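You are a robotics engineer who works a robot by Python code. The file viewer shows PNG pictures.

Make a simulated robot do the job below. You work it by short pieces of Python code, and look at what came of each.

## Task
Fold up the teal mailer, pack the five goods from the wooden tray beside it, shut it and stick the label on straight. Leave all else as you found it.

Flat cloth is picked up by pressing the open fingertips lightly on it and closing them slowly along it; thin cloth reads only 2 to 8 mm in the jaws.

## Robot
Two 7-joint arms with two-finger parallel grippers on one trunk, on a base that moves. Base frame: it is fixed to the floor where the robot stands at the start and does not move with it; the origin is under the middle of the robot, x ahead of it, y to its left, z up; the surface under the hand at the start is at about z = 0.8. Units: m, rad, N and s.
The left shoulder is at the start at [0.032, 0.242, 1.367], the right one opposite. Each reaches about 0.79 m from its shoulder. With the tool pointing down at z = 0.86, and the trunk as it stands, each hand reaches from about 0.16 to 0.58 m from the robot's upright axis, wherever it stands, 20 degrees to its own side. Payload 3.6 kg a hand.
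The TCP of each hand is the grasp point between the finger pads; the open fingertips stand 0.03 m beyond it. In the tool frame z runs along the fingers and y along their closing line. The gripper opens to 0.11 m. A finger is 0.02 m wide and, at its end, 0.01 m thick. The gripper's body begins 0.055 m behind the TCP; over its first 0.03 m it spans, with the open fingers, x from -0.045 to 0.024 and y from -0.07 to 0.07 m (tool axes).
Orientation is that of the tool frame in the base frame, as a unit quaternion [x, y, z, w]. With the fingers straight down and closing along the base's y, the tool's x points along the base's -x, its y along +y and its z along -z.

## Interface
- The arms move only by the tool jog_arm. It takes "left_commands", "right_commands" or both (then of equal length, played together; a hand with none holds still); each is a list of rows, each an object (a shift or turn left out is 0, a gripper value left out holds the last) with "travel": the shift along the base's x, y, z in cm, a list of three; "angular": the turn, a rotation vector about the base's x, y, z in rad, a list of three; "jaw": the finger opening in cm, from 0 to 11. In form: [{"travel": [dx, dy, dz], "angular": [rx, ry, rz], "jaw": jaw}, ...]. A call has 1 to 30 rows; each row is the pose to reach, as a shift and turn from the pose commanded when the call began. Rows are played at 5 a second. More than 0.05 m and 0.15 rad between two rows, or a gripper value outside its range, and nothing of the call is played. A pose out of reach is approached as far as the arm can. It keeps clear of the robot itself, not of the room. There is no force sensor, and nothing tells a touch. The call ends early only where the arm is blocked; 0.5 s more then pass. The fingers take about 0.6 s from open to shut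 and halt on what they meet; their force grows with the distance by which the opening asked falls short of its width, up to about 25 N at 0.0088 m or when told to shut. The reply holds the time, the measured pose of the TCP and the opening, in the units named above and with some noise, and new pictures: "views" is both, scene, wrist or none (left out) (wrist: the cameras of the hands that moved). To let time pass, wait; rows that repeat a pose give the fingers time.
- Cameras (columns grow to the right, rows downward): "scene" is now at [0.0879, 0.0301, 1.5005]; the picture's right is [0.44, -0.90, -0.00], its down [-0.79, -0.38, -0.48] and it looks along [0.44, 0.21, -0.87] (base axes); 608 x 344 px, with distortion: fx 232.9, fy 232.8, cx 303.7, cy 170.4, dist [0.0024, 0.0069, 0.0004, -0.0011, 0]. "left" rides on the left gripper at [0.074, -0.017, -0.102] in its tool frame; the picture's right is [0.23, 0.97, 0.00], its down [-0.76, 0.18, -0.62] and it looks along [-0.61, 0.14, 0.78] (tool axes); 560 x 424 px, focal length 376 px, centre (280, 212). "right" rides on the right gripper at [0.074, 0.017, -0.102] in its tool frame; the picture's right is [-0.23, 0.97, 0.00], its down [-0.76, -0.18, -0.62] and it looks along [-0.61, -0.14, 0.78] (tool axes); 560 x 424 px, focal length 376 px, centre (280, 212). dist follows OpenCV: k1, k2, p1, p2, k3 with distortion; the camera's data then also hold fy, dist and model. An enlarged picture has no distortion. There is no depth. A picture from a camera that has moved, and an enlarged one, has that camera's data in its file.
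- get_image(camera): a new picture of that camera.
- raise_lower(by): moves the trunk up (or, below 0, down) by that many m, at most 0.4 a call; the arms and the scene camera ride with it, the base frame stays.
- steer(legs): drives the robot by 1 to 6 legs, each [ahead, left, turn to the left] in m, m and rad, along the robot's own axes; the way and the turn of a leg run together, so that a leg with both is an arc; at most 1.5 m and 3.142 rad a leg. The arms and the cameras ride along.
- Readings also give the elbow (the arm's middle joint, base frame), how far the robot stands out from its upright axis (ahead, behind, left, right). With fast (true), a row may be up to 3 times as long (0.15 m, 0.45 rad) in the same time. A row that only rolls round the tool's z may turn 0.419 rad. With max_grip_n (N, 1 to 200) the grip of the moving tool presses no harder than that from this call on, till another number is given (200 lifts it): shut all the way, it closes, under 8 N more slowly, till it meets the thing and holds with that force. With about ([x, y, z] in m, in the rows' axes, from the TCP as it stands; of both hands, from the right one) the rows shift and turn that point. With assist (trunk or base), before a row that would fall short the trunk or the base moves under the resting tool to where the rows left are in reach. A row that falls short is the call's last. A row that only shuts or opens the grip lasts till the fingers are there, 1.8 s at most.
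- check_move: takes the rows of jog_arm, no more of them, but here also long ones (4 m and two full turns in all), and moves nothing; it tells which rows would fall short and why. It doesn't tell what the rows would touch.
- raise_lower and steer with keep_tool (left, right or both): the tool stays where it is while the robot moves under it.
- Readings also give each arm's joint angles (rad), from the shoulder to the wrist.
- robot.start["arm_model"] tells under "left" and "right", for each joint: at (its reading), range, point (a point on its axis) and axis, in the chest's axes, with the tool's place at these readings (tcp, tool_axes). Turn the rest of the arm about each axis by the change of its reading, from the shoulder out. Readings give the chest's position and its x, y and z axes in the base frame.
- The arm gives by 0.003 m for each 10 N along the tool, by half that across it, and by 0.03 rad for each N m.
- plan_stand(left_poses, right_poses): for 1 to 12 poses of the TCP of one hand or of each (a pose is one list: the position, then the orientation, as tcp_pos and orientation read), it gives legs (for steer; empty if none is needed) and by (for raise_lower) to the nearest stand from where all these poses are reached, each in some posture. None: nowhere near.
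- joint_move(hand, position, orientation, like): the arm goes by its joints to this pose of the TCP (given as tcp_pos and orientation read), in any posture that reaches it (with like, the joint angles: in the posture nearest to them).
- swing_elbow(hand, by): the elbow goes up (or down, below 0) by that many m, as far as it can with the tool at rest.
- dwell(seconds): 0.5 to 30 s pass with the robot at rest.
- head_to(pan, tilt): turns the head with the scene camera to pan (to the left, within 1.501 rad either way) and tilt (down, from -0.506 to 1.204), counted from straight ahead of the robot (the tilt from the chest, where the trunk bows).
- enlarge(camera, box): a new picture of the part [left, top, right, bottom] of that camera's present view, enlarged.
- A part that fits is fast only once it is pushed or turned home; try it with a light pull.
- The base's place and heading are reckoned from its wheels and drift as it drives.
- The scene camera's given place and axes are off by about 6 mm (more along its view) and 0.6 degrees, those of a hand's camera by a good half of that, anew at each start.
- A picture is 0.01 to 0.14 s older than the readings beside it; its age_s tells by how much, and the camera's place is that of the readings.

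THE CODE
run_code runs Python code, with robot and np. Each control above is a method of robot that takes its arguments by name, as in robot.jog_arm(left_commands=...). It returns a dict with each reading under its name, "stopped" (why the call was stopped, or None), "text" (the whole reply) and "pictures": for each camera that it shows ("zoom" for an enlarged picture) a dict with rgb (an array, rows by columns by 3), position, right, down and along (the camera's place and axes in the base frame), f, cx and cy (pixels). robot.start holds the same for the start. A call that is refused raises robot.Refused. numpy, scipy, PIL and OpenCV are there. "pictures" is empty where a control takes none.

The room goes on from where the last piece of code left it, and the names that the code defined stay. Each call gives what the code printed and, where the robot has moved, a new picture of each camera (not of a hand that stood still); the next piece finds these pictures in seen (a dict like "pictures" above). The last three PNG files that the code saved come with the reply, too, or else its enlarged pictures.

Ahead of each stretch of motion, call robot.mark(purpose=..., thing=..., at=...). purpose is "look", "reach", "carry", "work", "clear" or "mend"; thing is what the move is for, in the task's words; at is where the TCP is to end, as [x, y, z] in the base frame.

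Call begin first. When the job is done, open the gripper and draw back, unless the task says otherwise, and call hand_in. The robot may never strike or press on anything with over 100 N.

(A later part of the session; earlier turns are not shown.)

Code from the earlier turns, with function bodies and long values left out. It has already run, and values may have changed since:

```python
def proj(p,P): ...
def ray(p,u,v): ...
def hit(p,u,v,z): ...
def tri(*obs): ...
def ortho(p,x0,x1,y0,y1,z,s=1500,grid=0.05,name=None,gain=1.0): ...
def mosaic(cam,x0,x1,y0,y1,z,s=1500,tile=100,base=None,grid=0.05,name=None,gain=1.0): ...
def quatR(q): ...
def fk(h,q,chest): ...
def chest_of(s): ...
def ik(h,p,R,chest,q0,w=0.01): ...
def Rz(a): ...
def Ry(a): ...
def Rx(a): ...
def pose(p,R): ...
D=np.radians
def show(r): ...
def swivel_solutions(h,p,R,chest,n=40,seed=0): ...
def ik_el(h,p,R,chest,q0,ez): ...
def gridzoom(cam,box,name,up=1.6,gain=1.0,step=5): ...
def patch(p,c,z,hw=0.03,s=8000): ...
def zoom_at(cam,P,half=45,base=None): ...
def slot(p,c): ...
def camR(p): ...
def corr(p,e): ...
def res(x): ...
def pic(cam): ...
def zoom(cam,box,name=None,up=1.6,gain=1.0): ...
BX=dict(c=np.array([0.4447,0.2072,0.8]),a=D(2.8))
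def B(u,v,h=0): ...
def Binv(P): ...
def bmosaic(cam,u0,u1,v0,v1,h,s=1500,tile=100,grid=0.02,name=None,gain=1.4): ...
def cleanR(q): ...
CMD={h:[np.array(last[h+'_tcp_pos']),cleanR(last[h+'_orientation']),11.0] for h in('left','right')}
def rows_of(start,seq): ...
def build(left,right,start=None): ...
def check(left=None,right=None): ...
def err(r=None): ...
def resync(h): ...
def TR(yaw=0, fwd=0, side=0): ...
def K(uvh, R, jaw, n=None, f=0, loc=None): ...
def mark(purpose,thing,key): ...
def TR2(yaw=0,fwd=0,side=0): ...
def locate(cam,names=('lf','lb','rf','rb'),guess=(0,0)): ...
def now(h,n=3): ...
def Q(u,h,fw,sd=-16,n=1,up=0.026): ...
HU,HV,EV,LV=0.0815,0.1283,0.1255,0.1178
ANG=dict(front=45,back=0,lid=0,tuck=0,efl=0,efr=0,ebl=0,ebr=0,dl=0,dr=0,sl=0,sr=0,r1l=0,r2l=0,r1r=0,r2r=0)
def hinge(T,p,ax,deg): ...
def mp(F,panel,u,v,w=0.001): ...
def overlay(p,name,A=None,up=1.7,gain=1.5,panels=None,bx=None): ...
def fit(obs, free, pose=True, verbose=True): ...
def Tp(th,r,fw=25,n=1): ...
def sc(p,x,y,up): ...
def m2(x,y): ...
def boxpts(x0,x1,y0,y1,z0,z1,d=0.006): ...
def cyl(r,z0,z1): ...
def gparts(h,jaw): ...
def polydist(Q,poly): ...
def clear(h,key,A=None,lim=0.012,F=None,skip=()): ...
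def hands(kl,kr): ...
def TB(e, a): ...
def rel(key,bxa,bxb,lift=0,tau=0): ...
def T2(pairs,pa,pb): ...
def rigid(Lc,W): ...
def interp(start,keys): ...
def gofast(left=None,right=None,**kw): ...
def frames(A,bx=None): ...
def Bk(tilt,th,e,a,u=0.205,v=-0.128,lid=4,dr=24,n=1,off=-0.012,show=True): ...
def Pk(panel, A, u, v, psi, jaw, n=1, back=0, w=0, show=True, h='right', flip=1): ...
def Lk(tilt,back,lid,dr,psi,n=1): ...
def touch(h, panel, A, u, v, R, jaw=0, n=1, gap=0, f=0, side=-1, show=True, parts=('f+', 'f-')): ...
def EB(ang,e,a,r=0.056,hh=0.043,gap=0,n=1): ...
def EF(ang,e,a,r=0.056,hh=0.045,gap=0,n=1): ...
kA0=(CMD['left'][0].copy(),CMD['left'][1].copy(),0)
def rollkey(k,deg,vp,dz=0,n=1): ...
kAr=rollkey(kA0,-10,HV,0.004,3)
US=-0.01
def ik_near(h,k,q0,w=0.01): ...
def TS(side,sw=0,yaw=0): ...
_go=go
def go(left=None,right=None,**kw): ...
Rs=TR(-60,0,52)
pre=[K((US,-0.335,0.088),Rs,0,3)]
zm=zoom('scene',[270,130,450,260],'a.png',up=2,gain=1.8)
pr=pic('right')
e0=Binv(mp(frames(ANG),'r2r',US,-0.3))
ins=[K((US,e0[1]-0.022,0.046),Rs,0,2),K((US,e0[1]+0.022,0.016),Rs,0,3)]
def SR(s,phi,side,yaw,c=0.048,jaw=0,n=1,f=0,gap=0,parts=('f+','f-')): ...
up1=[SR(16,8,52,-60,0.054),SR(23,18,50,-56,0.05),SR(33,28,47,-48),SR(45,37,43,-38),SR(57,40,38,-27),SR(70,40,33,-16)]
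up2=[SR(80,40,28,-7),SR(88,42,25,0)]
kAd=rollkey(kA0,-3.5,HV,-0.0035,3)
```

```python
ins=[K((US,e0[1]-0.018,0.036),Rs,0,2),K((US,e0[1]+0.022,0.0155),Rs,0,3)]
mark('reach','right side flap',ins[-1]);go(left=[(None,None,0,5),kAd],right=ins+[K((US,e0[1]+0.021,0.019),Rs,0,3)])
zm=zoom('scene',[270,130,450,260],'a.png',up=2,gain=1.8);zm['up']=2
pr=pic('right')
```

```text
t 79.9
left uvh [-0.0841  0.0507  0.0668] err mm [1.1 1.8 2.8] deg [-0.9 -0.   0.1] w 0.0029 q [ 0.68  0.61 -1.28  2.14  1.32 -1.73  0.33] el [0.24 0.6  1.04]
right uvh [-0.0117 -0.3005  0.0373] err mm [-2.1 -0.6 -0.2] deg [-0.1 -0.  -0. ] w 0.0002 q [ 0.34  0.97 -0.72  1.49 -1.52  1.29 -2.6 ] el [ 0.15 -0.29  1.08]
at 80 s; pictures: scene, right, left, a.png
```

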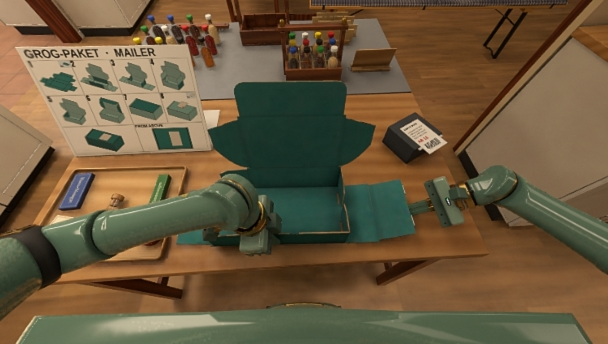

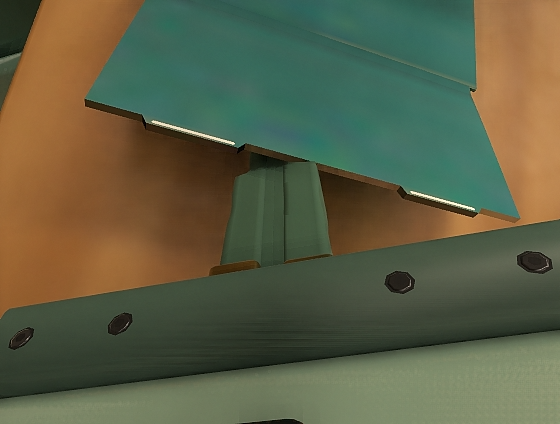

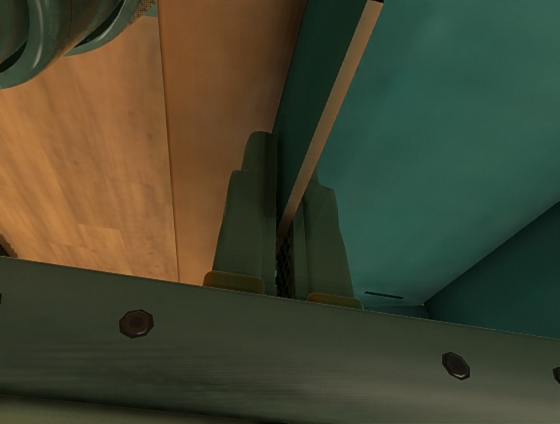

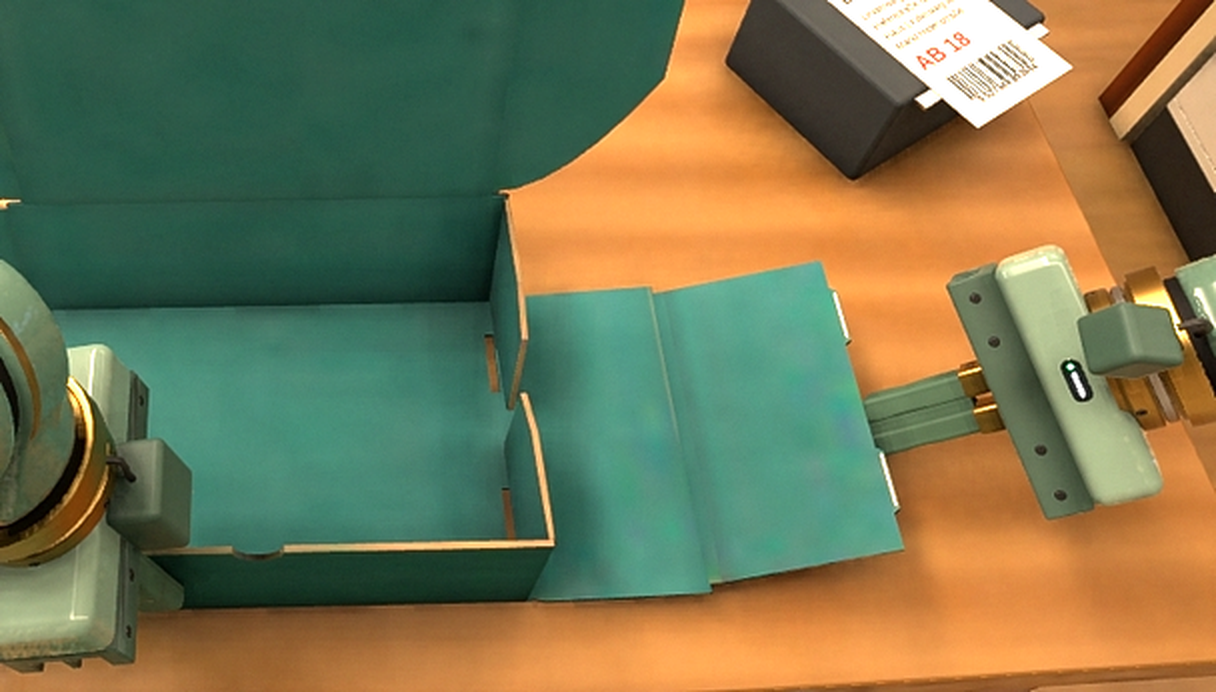

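```python
ANG.update(sr=12,r1r=5,r2r=5)
fit([(zm,904,549,'r2r',-0.076,-0.3),(pr,86,99,'r2r',-0.076,-0.3),(zm,821,262,'r2r',0.076,-0.3),(pr,519,217,'r2r',0.076,-0.3),(zm,651,288,'sr',0.083,-0.212),(pr,475,89,'sr',0.083,-0.212),(zm,710,591,'sr',-0.083,-0.212),(zm,488,335,'base',0.06,-0.1219),(zm,506,488,'base',-0.0268,-0.1219),(zm,549,541,'front',-0.1647,-EV),(zm,284,545,'front',-0.1647,-0.011),(zm,521,395,'efr',-0.1465,-0.2027),(zm,523,339,'ebr',0.1465,-0.2027),(zm,505,198,'ebr',0.1625,-EV),(zm,667,77,'dr',0.234,-0.191),(zm,20,202,'lid',0.165,LV)],['roll','sr','r1r','r2r','front','back','efr','ebr','lid'])
```

```text
c [0.406  0.2224 0.8   ] a 0.58 {'roll': 0.2, 'sr': 6.1, 'r1r': -3.4, 'r2r': 24.1, 'front': 89.8, 'back': 79.5, 'efr': 91.2, 'ebr': 90.0, 'lid': -1.7} res mm [0.8 1.8 0.8 1.  1.2 0.2 0.6 0.4 0.5 2.  0.4 0.7 0.  0.4 1.6 0.9]
at 80 s; pictures: none, as the robot has not moved
```

```python
zoom('scene',[355,175,420,250],'a.png',up=2,gain=2)
RA=TR(-90,0,-8);kA=K((-0.005,0.03,-0.004),RA,9,2)
p0=Binv(CMD['left'][0]+CMD['left'][1]@[0,0,.03]);print(p0)
kl=[(None,None,3,1),K((p0[0],0.045,0.10),RA,3.5,2),K((-0.005,0.03,0.10),RA,9,2),K((-0.005,0.03,0.012),RA,9,3),kA]
print([clear('left',k,lim=0.01,skip=('base',)) for k in interp(CMD['left'],kl)])
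check(left=kl)
```

```text
[-0.08329873  0.04242134  0.03483804]
[{}, {}, {}, {}, {}, {}, {}, {'carr:front': 9, 'body:front': 9}, {'carr:front': 9, 'body:front': 6}, {'carr:front': 9, 'body:front': 6}]
10 rows; every row is in reach
at 80 s; pictures: scene, a.png
```

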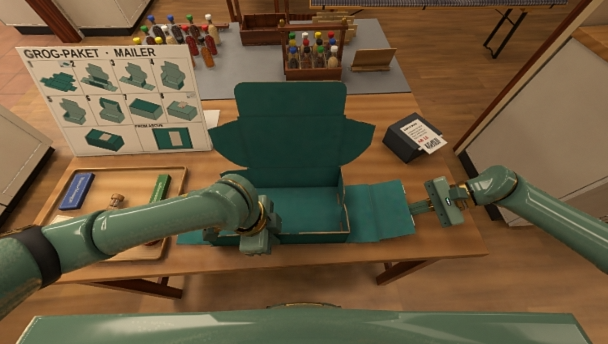

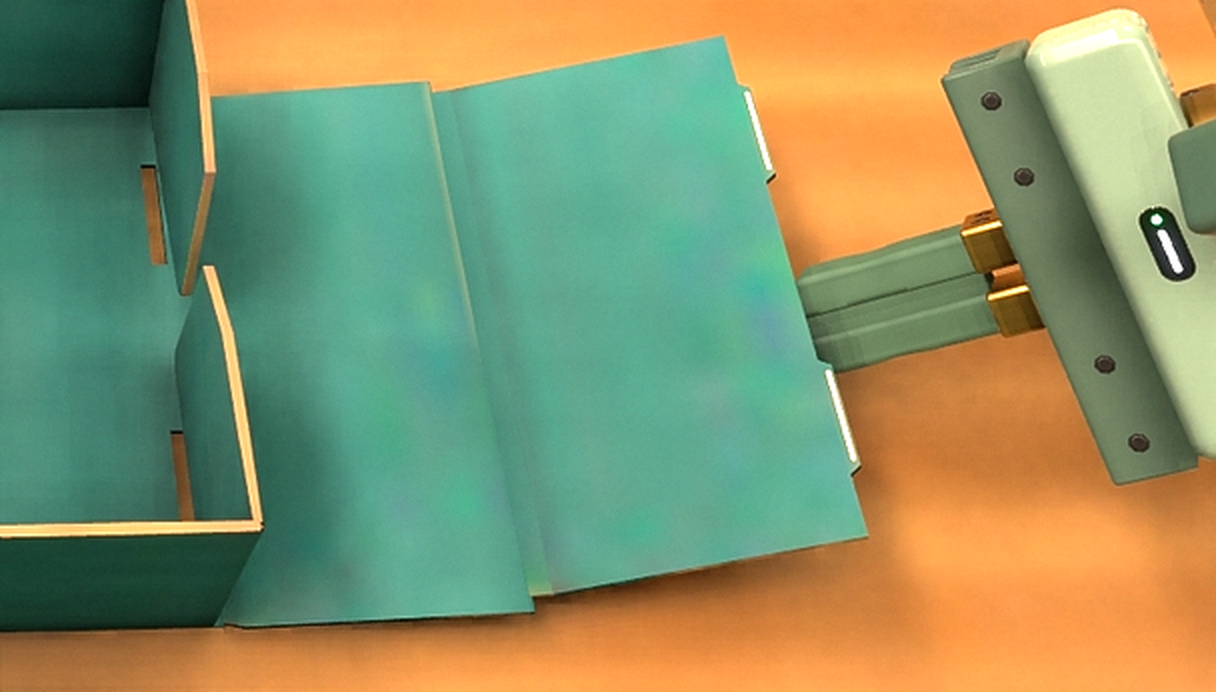

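```python
mark('reach','base of the mailer',kA);go(left=kl,quiet=True)
cu=[SR(9,32,51,-58,0.046),SR(13,45,47,-50,0.042),SR(17,58,42,-40,0.04),SR(21,70,37,-28,0.04)]
mark('work','crease the right inner wall',cu[-1]);go(right=cu)
zm=zoom('scene',[290,130,450,260],'a.png',up=2,gain=1.8);zm['up']=2
pr=pic('right')
```

```text
{'sr': 9, 'r1r': 16.96, 'r2r': 15.04} [-0.01  -0.263  0.034] off 0.017 {}
{'sr': 13, 'r1r': 23.85, 'r2r': 21.15} [-0.01  -0.25   0.051] off 0.015 {}
{'sr': 17, 'r1r': 30.740000000000002, 'r2r': 27.259999999999998} [-0.01  -0.237  0.065] off 0.014 {}
{'sr': 21, 'r1r': 37.1, 'r2r': 32.9} [-0.01  -0.221  0.077] off 0.012 {}
t 84.2
left uvh [-0.0031  0.0293  0.0345] err mm [ 1.9 -4.8  8.8] deg [-0.2 -0.   0.1] w 0.0887 q [ 0.76  0.41 -1.25  1.75  1.36 -1.77  0.18] el [0.28 0.54 1.04]
right uvh [-0.0132 -0.2413  0.1   ] err mm [-3.2 -1.8 -0.8] deg [-0.3  0.5  0.2] w 0.0002 q [ 0.51  1.04 -0.85  1.93 -1.94  1.24 -2.46] el [ 0.17 -0.3   1.11]
at 84 s; pictures: scene, right, left, a.png
```

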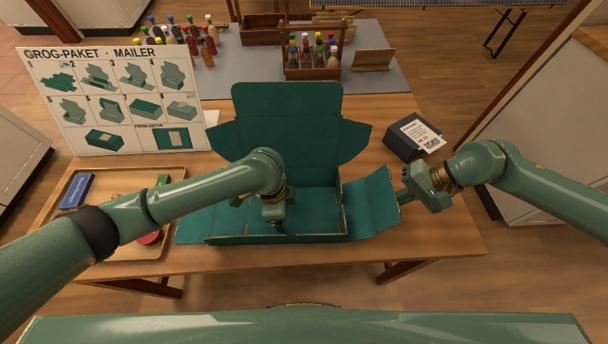

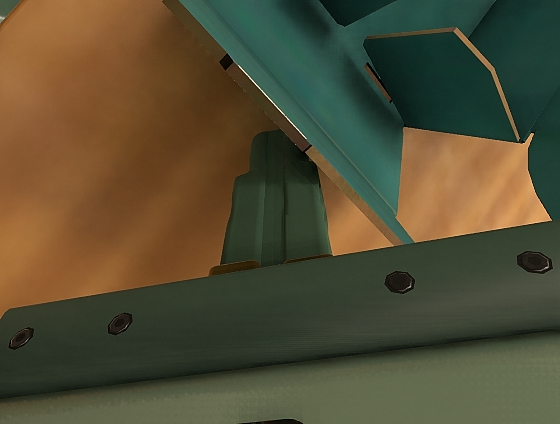

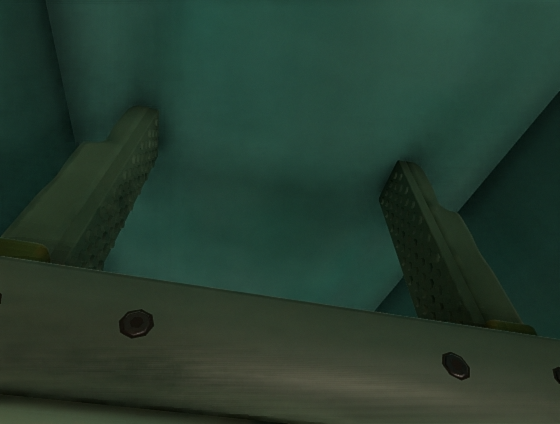

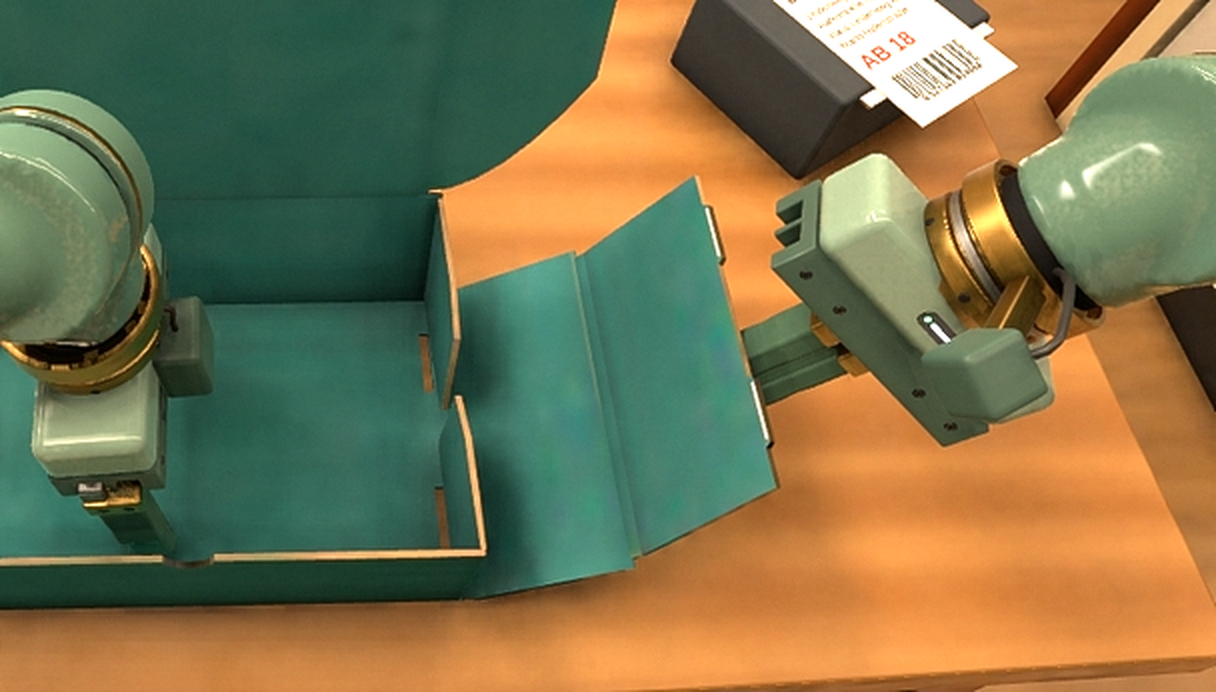

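```python
def fit2(obs,free,**kw):
    # the two ridge creases share their angle
    global frames
    f0=frames
    def fr(A,bx=None):
        A=dict(A)
        for n in 'lr':
            if 'c'+n in A and 'c'+n in free:A['r1'+n]=A['r2'+n]=A['c'+n]/2
        return f0(A,bx)
    for n in 'lr':ANG['c'+n]=ANG['r1'+n]+ANG['r2'+n]
    frames=fr
    try:fit(obs,free,**kw)
    finally:frames=f0
    for n in 'lr':
        if 'c'+n in free:ANG['r1'+n]=ANG['r2'+n]=ANG['c'+n]/2
def tipin(h,panel,f=0):
    t,R=now(h,1);F=frames(ANG);print('tip in',panel,(F[panel][:3,:3].T@(t+R@[0,f*CMD[h][2]/200,.03]-F[panel][:3,3])).round(4))
ANG.update(sr=25,r1r=30,r2r=30)
fit2([(zm,774,487,'r2r',-0.076,-0.3),(zm,695,177,'r2r',0.076,-0.3),(zm,572,252,'sr',0.083,-0.212),(pr,397,213,'sr',0.083,-0.212),(zm,632,568,'sr',-0.083,-0.212),(zm,423,335,'base',0.06,-0.1219),(zm,439,488,'base',-0.0268,-0.1219),(zm,481,550,'front',-0.1647,-EV),(zm,213,553,'front',-0.1647,-0.011),(zm,456,398,'efr',-0.1465,-0.2027),(zm,456,340,'ebr',0.1465,-0.2027),(zm,439,197,'ebr',0.1625,-EV),(zm,598,77,'dr',0.234,-0.191),(pr,456,32,'ebr',0.1465,-0.2027)],['sr','cr','front','back','efr','ebr','lid'])
tipin('right','r2r')
```

```text
c [0.4064 0.2289 0.8   ] a 0.22 {'sr': 34.4, 'cr': 30.6, 'front': 86.9, 'back': 79.2, 'efr': 90.8, 'ebr': 89.2, 'lid': -1.8} res mm [1.  0.8 0.8 0.3 0.8 0.5 0.6 1.3 0.3 0.7 1.3 0.3 0.8 1.5]
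right now [-0.0104 -0.247   0.1022] err [-1.5 -1.1  1.5] [-0.26  0.36  0.02] sd [0. 0. 0.]
tip in r2r [-0.0107 -0.2529 -0.0139]
at 84 s; pictures: none, as the robot has not moved
```

```python
up2=[SR(46,33,35,-20,0.036),SR(58,34,32,-12,0.036),SR(70,35,29,-5,0.037),SR(80,36,26,0,0.038),SR(89,40,25,0,0.039)]
mark('work','fold up the right side wall',up2[-1]);go(right=up2)
zm=zoom('scene',[270,130,430,260],'a.png',up=2,gain=1.8);zm['up']=2
pr=pic('right')
```

```text
{'sr': 46, 'r1r': 17.490000000000002, 'r2r': 15.51} [-0.01  -0.209  0.1  ] off 0.013 {}
{'sr': 58, 'r1r': 18.02, 'r2r': 15.979999999999999} [-0.01  -0.184  0.115] off 0.011 {}
{'sr': 70, 'r1r': 18.55, 'r2r': 16.45} [-0.01  -0.156  0.125] off 0.009 {}
{'sr': 80, 'r1r': 19.080000000000002, 'r2r': 16.919999999999998} [-0.01  -0.132  0.128] off 0.007 {}
{'sr': 89, 'r1r': 21.200000000000003, 'r2r': 18.799999999999997} [-0.01  -0.107  0.125] off 0.005 {}
t 85.8
left uvh [-0.0036  0.0228  0.0345] err mm [ 2.  -4.8  8.8] deg [-0.2 -0.   0.1] w 0.0887 q [ 0.76  0.41 -1.25  1.75  1.36 -1.77  0.18] el [0.28 0.54 1.04]
right uvh [-0.0099 -0.1209  0.1536] err mm [ 0.1 -0.8  1.4] deg [-0.2 -0.1 -0.1] w 0.0002 q [ 0.89  0.72 -1.14  2.1  -2.43  1.59 -2.42] el [ 0.27 -0.23  1.1 ]
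at 86 s; pictures: scene, right, a.png
```

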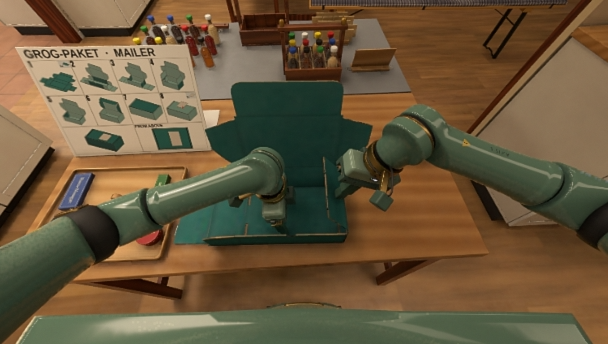

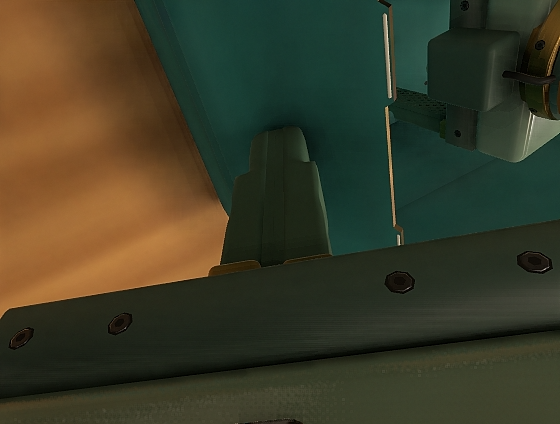

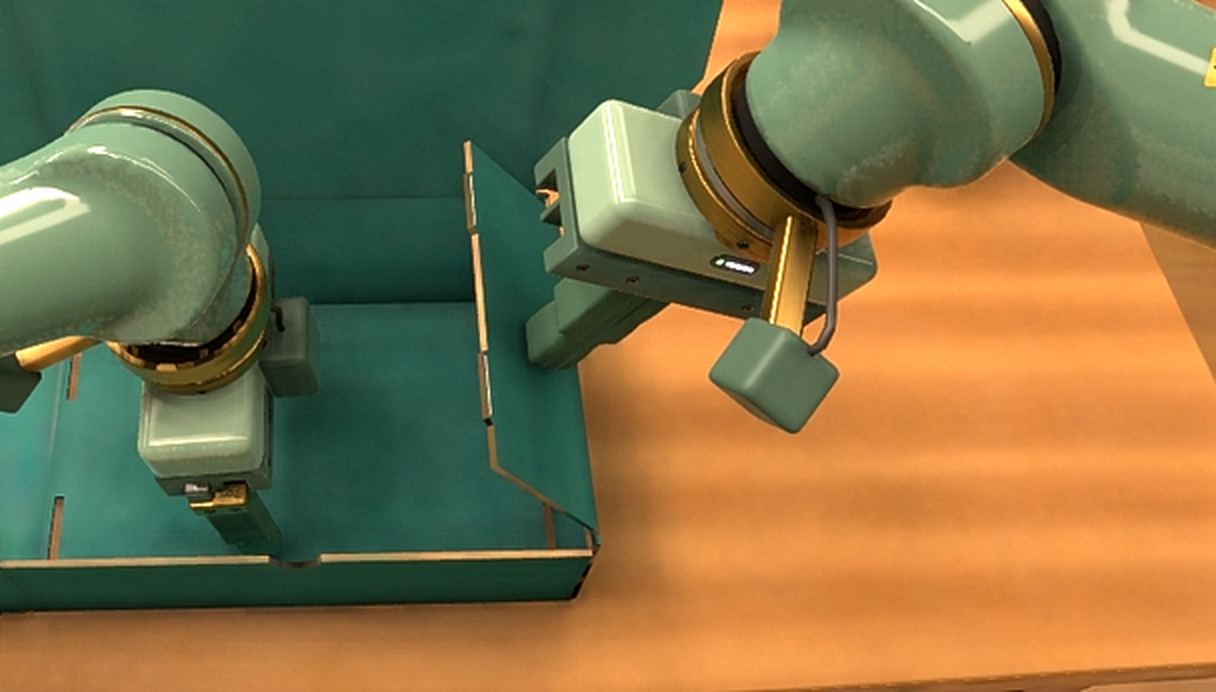

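```python
ANG.update(sr=89,r1r=20,r2r=20)
fit2([(zm,491,468,'r2r',-0.076,-0.3),(zm,464,142,'r2r',0.076,-0.3),(zm,597,540,'sr',-0.083,-0.212),(zm,547,505,'base',-0.0268,-0.1219),(zm,59,496,'base',-0.0268,0.1219),(zm,71,401,'base',0.0268,0.1219),(zm,588,550,'front',-0.1647,-EV),(zm,321,554,'front',-0.1647,-0.011)],['sr','cr','front'])
tipin('right','r2r')
ANG.update(efr=90,ebr=90)
def RO(phi,sig,c,gap=0.001,n=1,sgn=-1,h='right',us=None,s=90):
    nm='r' if sgn<0 else 'l';A=dict(ANG);A.update({'s'+nm:s,'r1'+nm:phi/2,'r2'+nm:phi/2});F=frames(A);R=TR(0,0,-sgn*sig)
    f=-sgn;Pin=mp(F,'r2'+nm,US if us is None else us,sgn*(0.219+c),-0.001)
    nrm=-F['r2'+nm][:3,2];bk=R@[0,f*0.009,0];Pin=Pin+nrm*max(0,-(bk@nrm))
    vin=sgn*Binv(Pin)[1];w=max(0.009,(HV+0.0011+gap-vin)/np.cos(D(sig)))
    k=(Pin-R@[0,f*w/2,0.03],R,w*100,n)
    print(phi,'in',Binv(Pin).round(3),'out',Binv(Pin-R@[0,f*w,0]).round(3),'w',round(w,4),clear(h,k,A,lim=0.004));return k
ro1=[RO(52,25,0.032,0.003),RO(68,25,0.033,0.002),RO(85,25,0.034),RO(102,23,0.035),RO(120,20,0.038)]
ro2=[RO(138,15,0.042),RO(154,9,0.047),RO(168,4,0.052),RO(180,0,0.056,0)]
print([hands(CMD['left'],k) for k in ro1+ro2]);check(right=ro1+ro2)
```

```text
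c [0.4044 0.2283 0.8   ] a 0.25 {'sr': 90.3, 'cr': 36.0, 'front': 88.2} res mm [1.6 1.8 3.9 6.6 0.9 1.  1.6 0.5]
right now [-0.007  -0.1199  0.1535] err [ 1.1 -0.4  1.3] [-0.31 -0.11 -0.16] sd [0. 0. 0.]
tip in r2r [-0.0069 -0.2582 -0.0056]
52 in [-0.01  -0.102  0.113] out [-0.01  -0.132  0.099] w 0.0332 {'f+:r2r': 0}
68 in [-0.01  -0.095  0.104] out [-0.01  -0.131  0.087] w 0.0407 {'f+:r2r': 0, 'f-:sr': 2, 'f-:r1r': 2}
85 in [-0.01  -0.09   0.094] out [-0.01  -0.13   0.075] w 0.0445 {'f+:r2r': 0, 'f-:efr': 4, 'f-:sr': 1}
102 in [-0.01  -0.089  0.083] out [-0.01  -0.13   0.065] w 0.0453 {'f+:r2r': 0, 'f-:efr': 4, 'f-:sr': 1}
120 in [-0.01  -0.089  0.07 ] out [-0.01  -0.13   0.055] w 0.044 {'f+:r2r': 0, 'f-:efr': 4, 'f-:sr': 1}
138 in [-0.01  -0.093  0.057] out [-0.01  -0.13   0.047] w 0.0386 {'f+:r2r': 0, 'f-:efr': 4, 'f-:sr': 1}
154 in [-0.01  -0.1    0.045] out [-0.01 -0.13  0.04] w 0.0307 {'f+:r2r': 0, 'f-:efr': 4, 'f-:sr': 1}
168 in [-0.01  -0.11   0.035] out [-0.01  -0.13   0.033] w 0.0208 {'f+:r2r': 0, 'f-:efr': 4, 'f-:sr': 1}
180 in [-0.01  -0.12   0.029] out [-0.01  -0.129  0.029] w 0.009 {'f+:r1r': 1, 'f+:r2r': 0, 'f-:efr': 3, 'f-:sr': 0, 'f-:r1r': 1}
[88, 79, 74, 73, 75, 66, 57, 52, 50]
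9 rows; every row is in reach
at 86 s; pictures: scene
```

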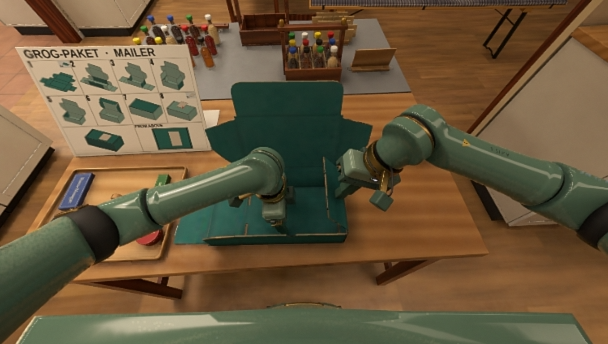

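```python
BX['c']=np.array([0.406,0.2287,0.8]);ANG.update(sr=90,front=88)
def setjaw(k,w,f):
    Pin=k[0]+k[1]@[0,f*k[2]/200,0.03];return (Pin-k[1]@[0,f*w/200,0.03],k[1],w,k[3])
ro1=[setjaw(RO(46,25,0.033),2.0,1),setjaw(RO(56,25,0.033),3.8,1),setjaw(RO(70,25,0.033),4.55,1),setjaw(RO(86,25,0.034),4.55,1),setjaw(RO(103,23,0.035),4.55,1),setjaw(RO(120,20,0.0395),4.55,1)]
mark('work','roll the right inner wall over',ro1[-1]);go(right=ro1)
zm=zoom('scene',[270,130,430,260],'a.png',up=2,gain=1.8);zm['up']=2
pr=pic('right');zoom('left',[0,0,560,424],'b.png',gain=2)
```

```text
46 in [-0.01  -0.105  0.117] out [-0.01  -0.13   0.105] w 0.0281 {'f+:r2r': 0}
56 in [-0.01  -0.099  0.111] out [-0.01  -0.13   0.097] w 0.0342 {'f+:r2r': 0}
70 in [-0.01  -0.094  0.103] out [-0.01  -0.13   0.086] w 0.0402 {'f+:r2r': 0, 'f-:sr': 1, 'f-:r1r': 1}
86 in [-0.01  -0.09   0.093] out [-0.01  -0.13   0.074] w 0.0446 {'f+:r2r': 0, 'f-:efr': 4, 'f-:sr': 1}
103 in [-0.01  -0.089  0.082] out [-0.01  -0.13   0.065] w 0.0452 {'f+:r2r': 0, 'f-:efr': 4, 'f-:sr': 1}
120 in [-0.01  -0.088  0.069] out [-0.01  -0.13   0.054] w 0.0454 {'f+:r2r': 0, 'f-:efr': 4, 'f-:sr': 1}
t 87.5
left uvh [-0.0032  0.023   0.0345] err mm [ 2.  -4.8  8.8] deg [-0.2 -0.   0.1] w 0.0887 q [ 0.76  0.41 -1.25  1.75  1.36 -1.77  0.18] el [0.28 0.54 1.04]
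right uvh [-0.0105 -0.1189  0.0926] err mm [-0.5  0.5  2.7] deg [ 0. -0. -0.] w 0.0462 q [ 0.82  0.66 -1.22  1.98 -2.55  1.55 -2.44] el [ 0.26 -0.21  1.07]
at 87 s; pictures: scene, right, a.png, b.png
```

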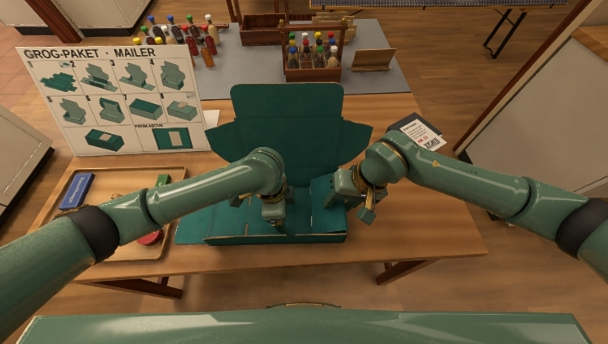

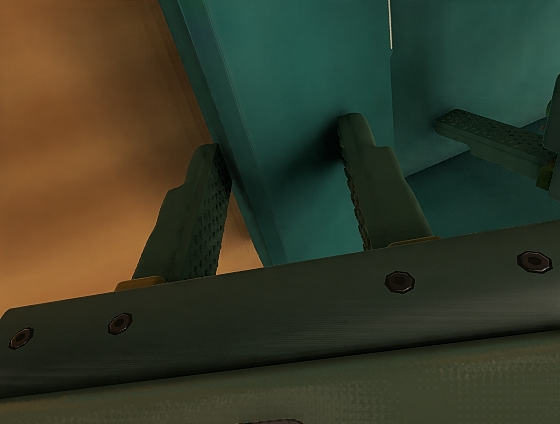

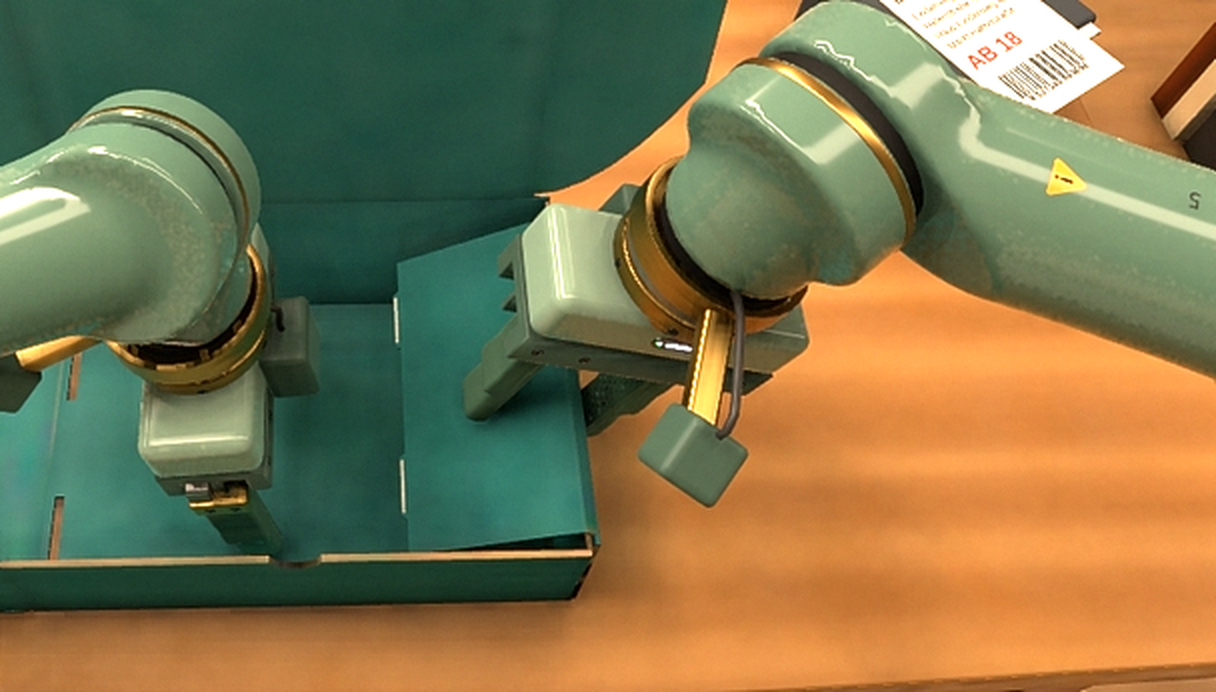

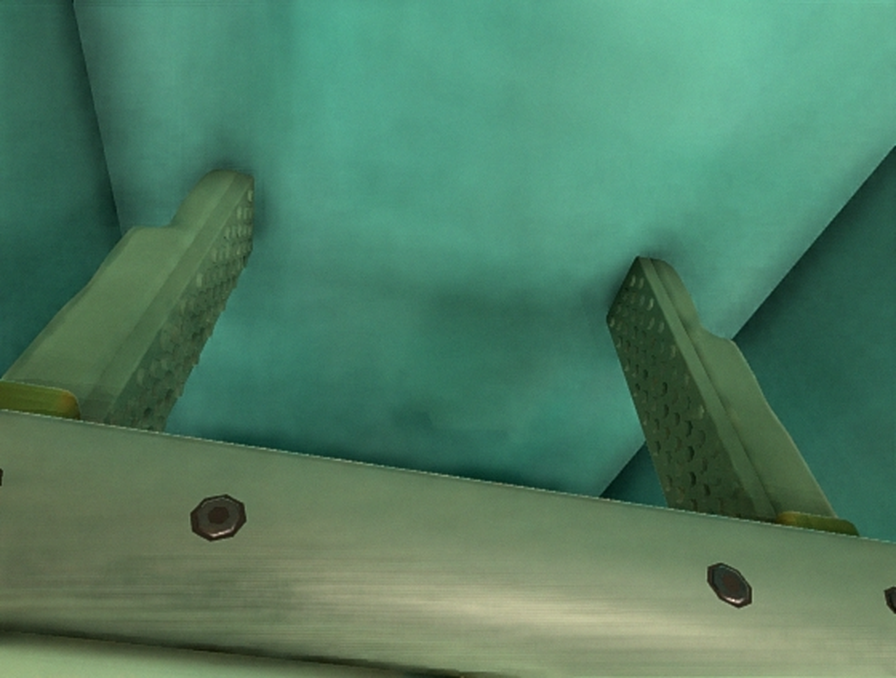

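```python
ANG.update(r1r=58,r2r=58)
fit2([(zm,398,263,'r2r',0.076,-0.3),(zm,597,541,'sr',-0.083,-0.212),(zm,59,496,'base',-0.0268,0.1219),(zm,71,401,'base',0.0268,0.1219),(zm,588,550,'front',-0.1647,-EV),(zm,321,554,'front',-0.1647,-0.011),(zm,535,196,'lid',0.165,-LV),(zm,402,487,'r2r',-0.0435,-0.302)],['sr','cr','front','back'],pose=False)
zoom('scene',[305,160,365,205],'a.png',up=1.7,gain=2.5)
zoom('scene',[310,210,370,250],'b.png',up=1.7,gain=2.5)
zoom('right',[180,120,400,290],'c.png',up=1.7,gain=2.5)
```

```text
c [0.406  0.2287 0.8   ] a 0.25 {'sr': 89.7, 'cr': 115.8, 'front': 87.1, 'back': 79.6} res mm [0.3 1.9 0.7 2.5 1.3 0.6 0.5 0.4]
at 87 s; pictures: a.png, b.png, c.png
```

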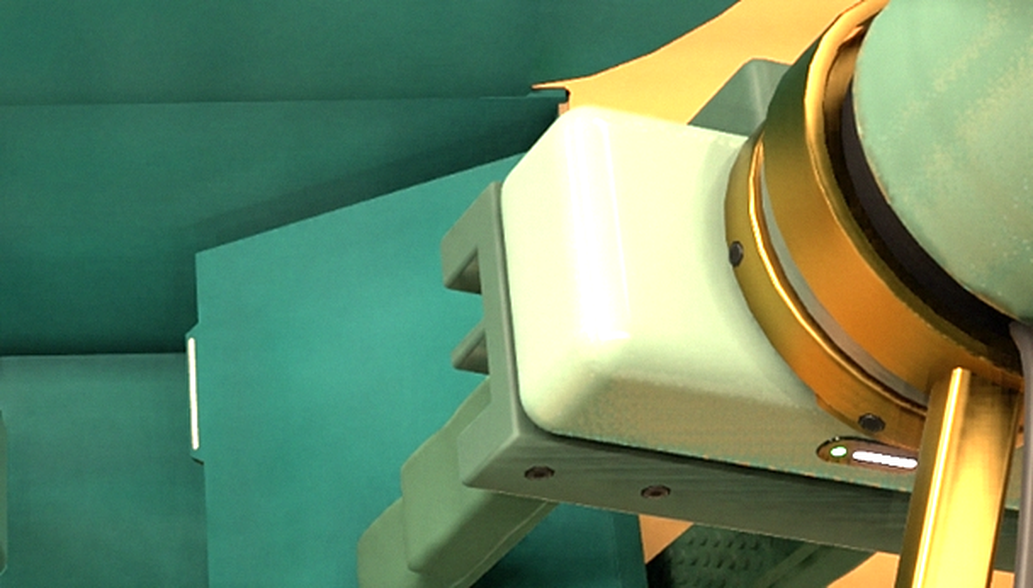

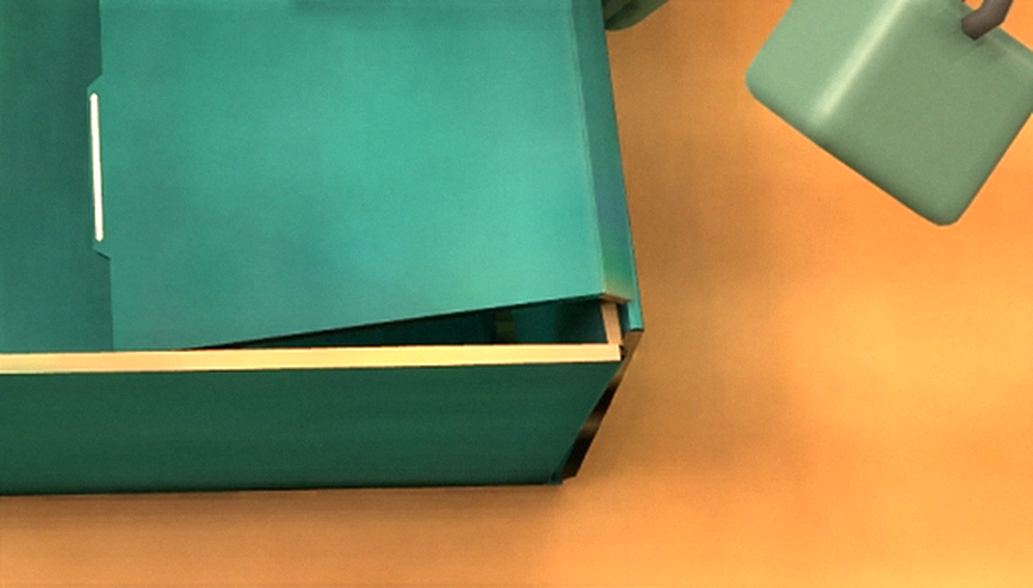

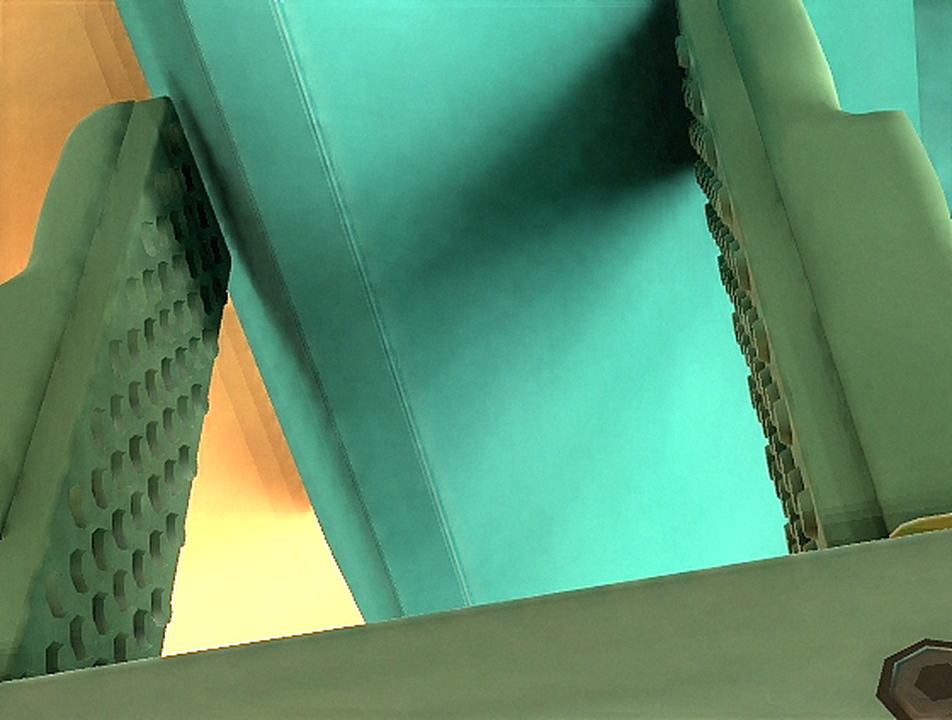

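```python
ro2=[RO(136,15,0.043),RO(150,10,0.048),RO(163,5,0.054),RO(173,2,0.058,0.0005),RO(180,0,0.061,0)]
ro2[-1]=(ro2[-1][0],ro2[-1][1],0.5,1)
mark('work','lock the right side wall',ro2[-1]);go(right=ro2+[(None,None,0.5,1)])
zm=zoom('scene',[290,170,380,250],'a.png',up=2,gain=2.2);zm['up']=2
zoom('right',[140,0,420,300],'b.png',up=1.8,gain=2.5)
```

```text
136 in [-0.01  -0.091  0.057] out [-0.01  -0.13   0.047] w 0.0404 {'f+:r2r': 0, 'f-:efr': 4, 'f-:sr': 1}
150 in [-0.01  -0.097  0.046] out [-0.01 -0.13  0.04] w 0.0341 {'f+:r2r': 0, 'f-:efr': 4, 'f-:sr': 1}
163 in [-0.01  -0.105  0.034] out [-0.01  -0.13   0.032] w 0.0258 {'f+:r2r': 0, 'f-:efr': 4, 'f-:sr': 1}
173 in [-0.01  -0.113  0.028] out [-0.01  -0.13   0.027] w 0.0166 {'f+:r2r': 0, 'f-:efr': 3, 'f-:sr': 1, 'f-:r1r': 2}
180 in [-0.01  -0.12   0.024] out [-0.01  -0.129  0.024] w 0.009 {'f+:r1r': 1, 'f+:r2r': 0, 'f-:efr': 3, 'f-:sr': 0, 'f-:r1r': 1}
t 89.8
left uvh [-0.0033  0.0231  0.0345] err mm [ 1.9 -4.7  8.8] deg [-0.2 -0.   0.1] w 0.0887 q [ 0.76  0.41 -1.24  1.74  1.36 -1.77  0.18] el [0.28 0.54 1.04]
right uvh [-0.011  -0.1229  0.0637] err mm [-1.  2. 10.] deg [ 1.  -0.7  0.1] w 0.0187 q [ 1.1   0.52 -1.61  1.87 -2.65  1.7  -2.26] el [ 0.32 -0.17  1.11]
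at 91 s; pictures: scene, right, a.png, b.png
```

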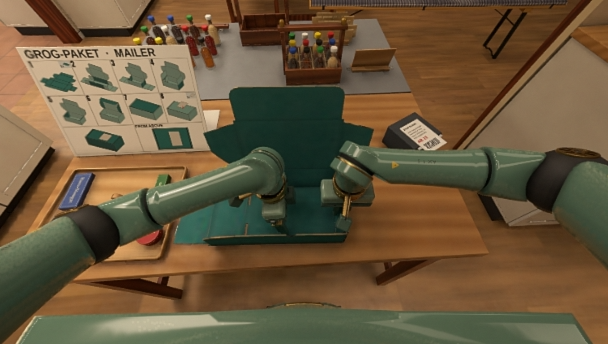

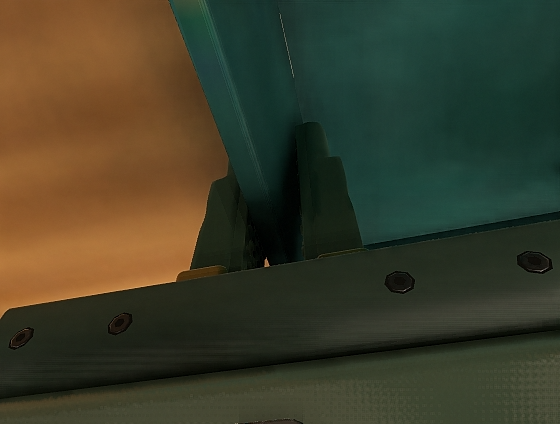

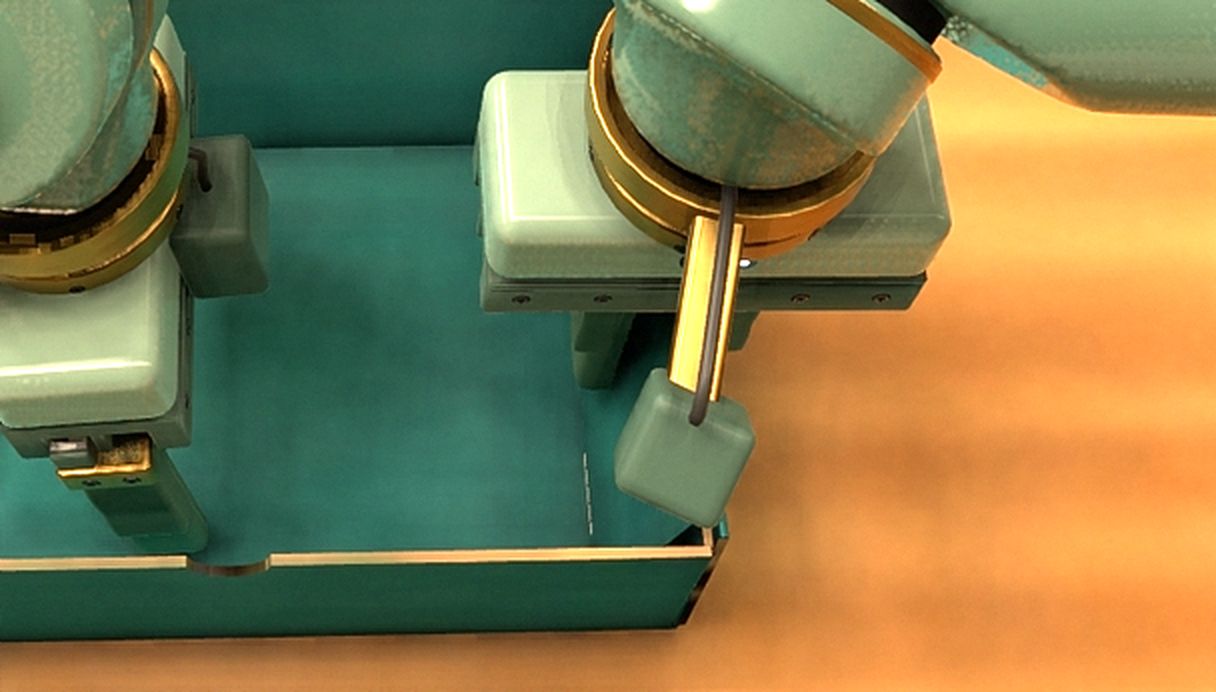

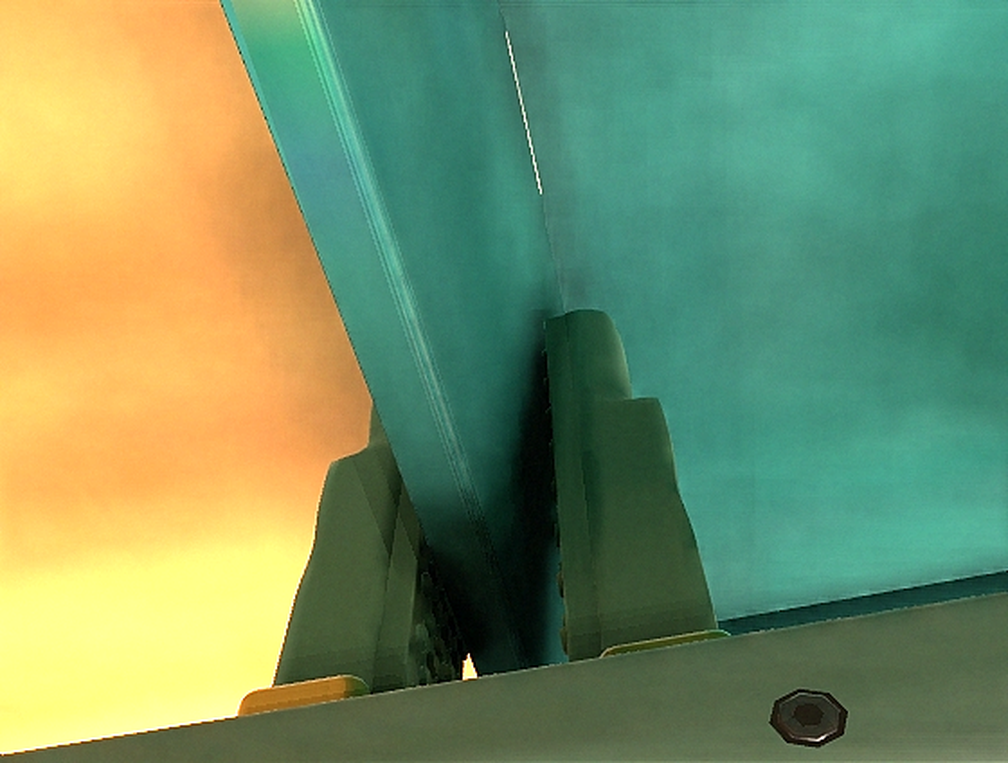

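```python
k=(CMD['right'][0]+[0,0,0.0115],None,0.5,3)
mark('work','lock the right side wall',k);go(right=[k,(None,None,0.5,1)])
zm=zoom('scene',[290,170,380,250],'a.png',up=2,gain=2.2);zm['up']=2
zoom('right',[140,0,420,300],'b.png',up=1.8,gain=2.5)
```

```text
t 91.8
left uvh [-0.0038  0.0232  0.0351] err mm [ 1.4 -4.6  9.4] deg [-0.  -0.1 -0.2] w 0.0888 q [ 0.76  0.41 -1.25  1.75  1.36 -1.78  0.18] el [0.28 0.54 1.03]
right uvh [-0.013  -0.1257  0.062 ] err mm [-3.  -0.9 -3.2] deg [-0.6 -0.6 -0.1] w 0.0088 q [ 1.15  0.51 -1.67  1.87 -2.63  1.67 -2.21] el [ 0.33 -0.17  1.12]
at 92 s; pictures: scene, right, a.png, b.png
```

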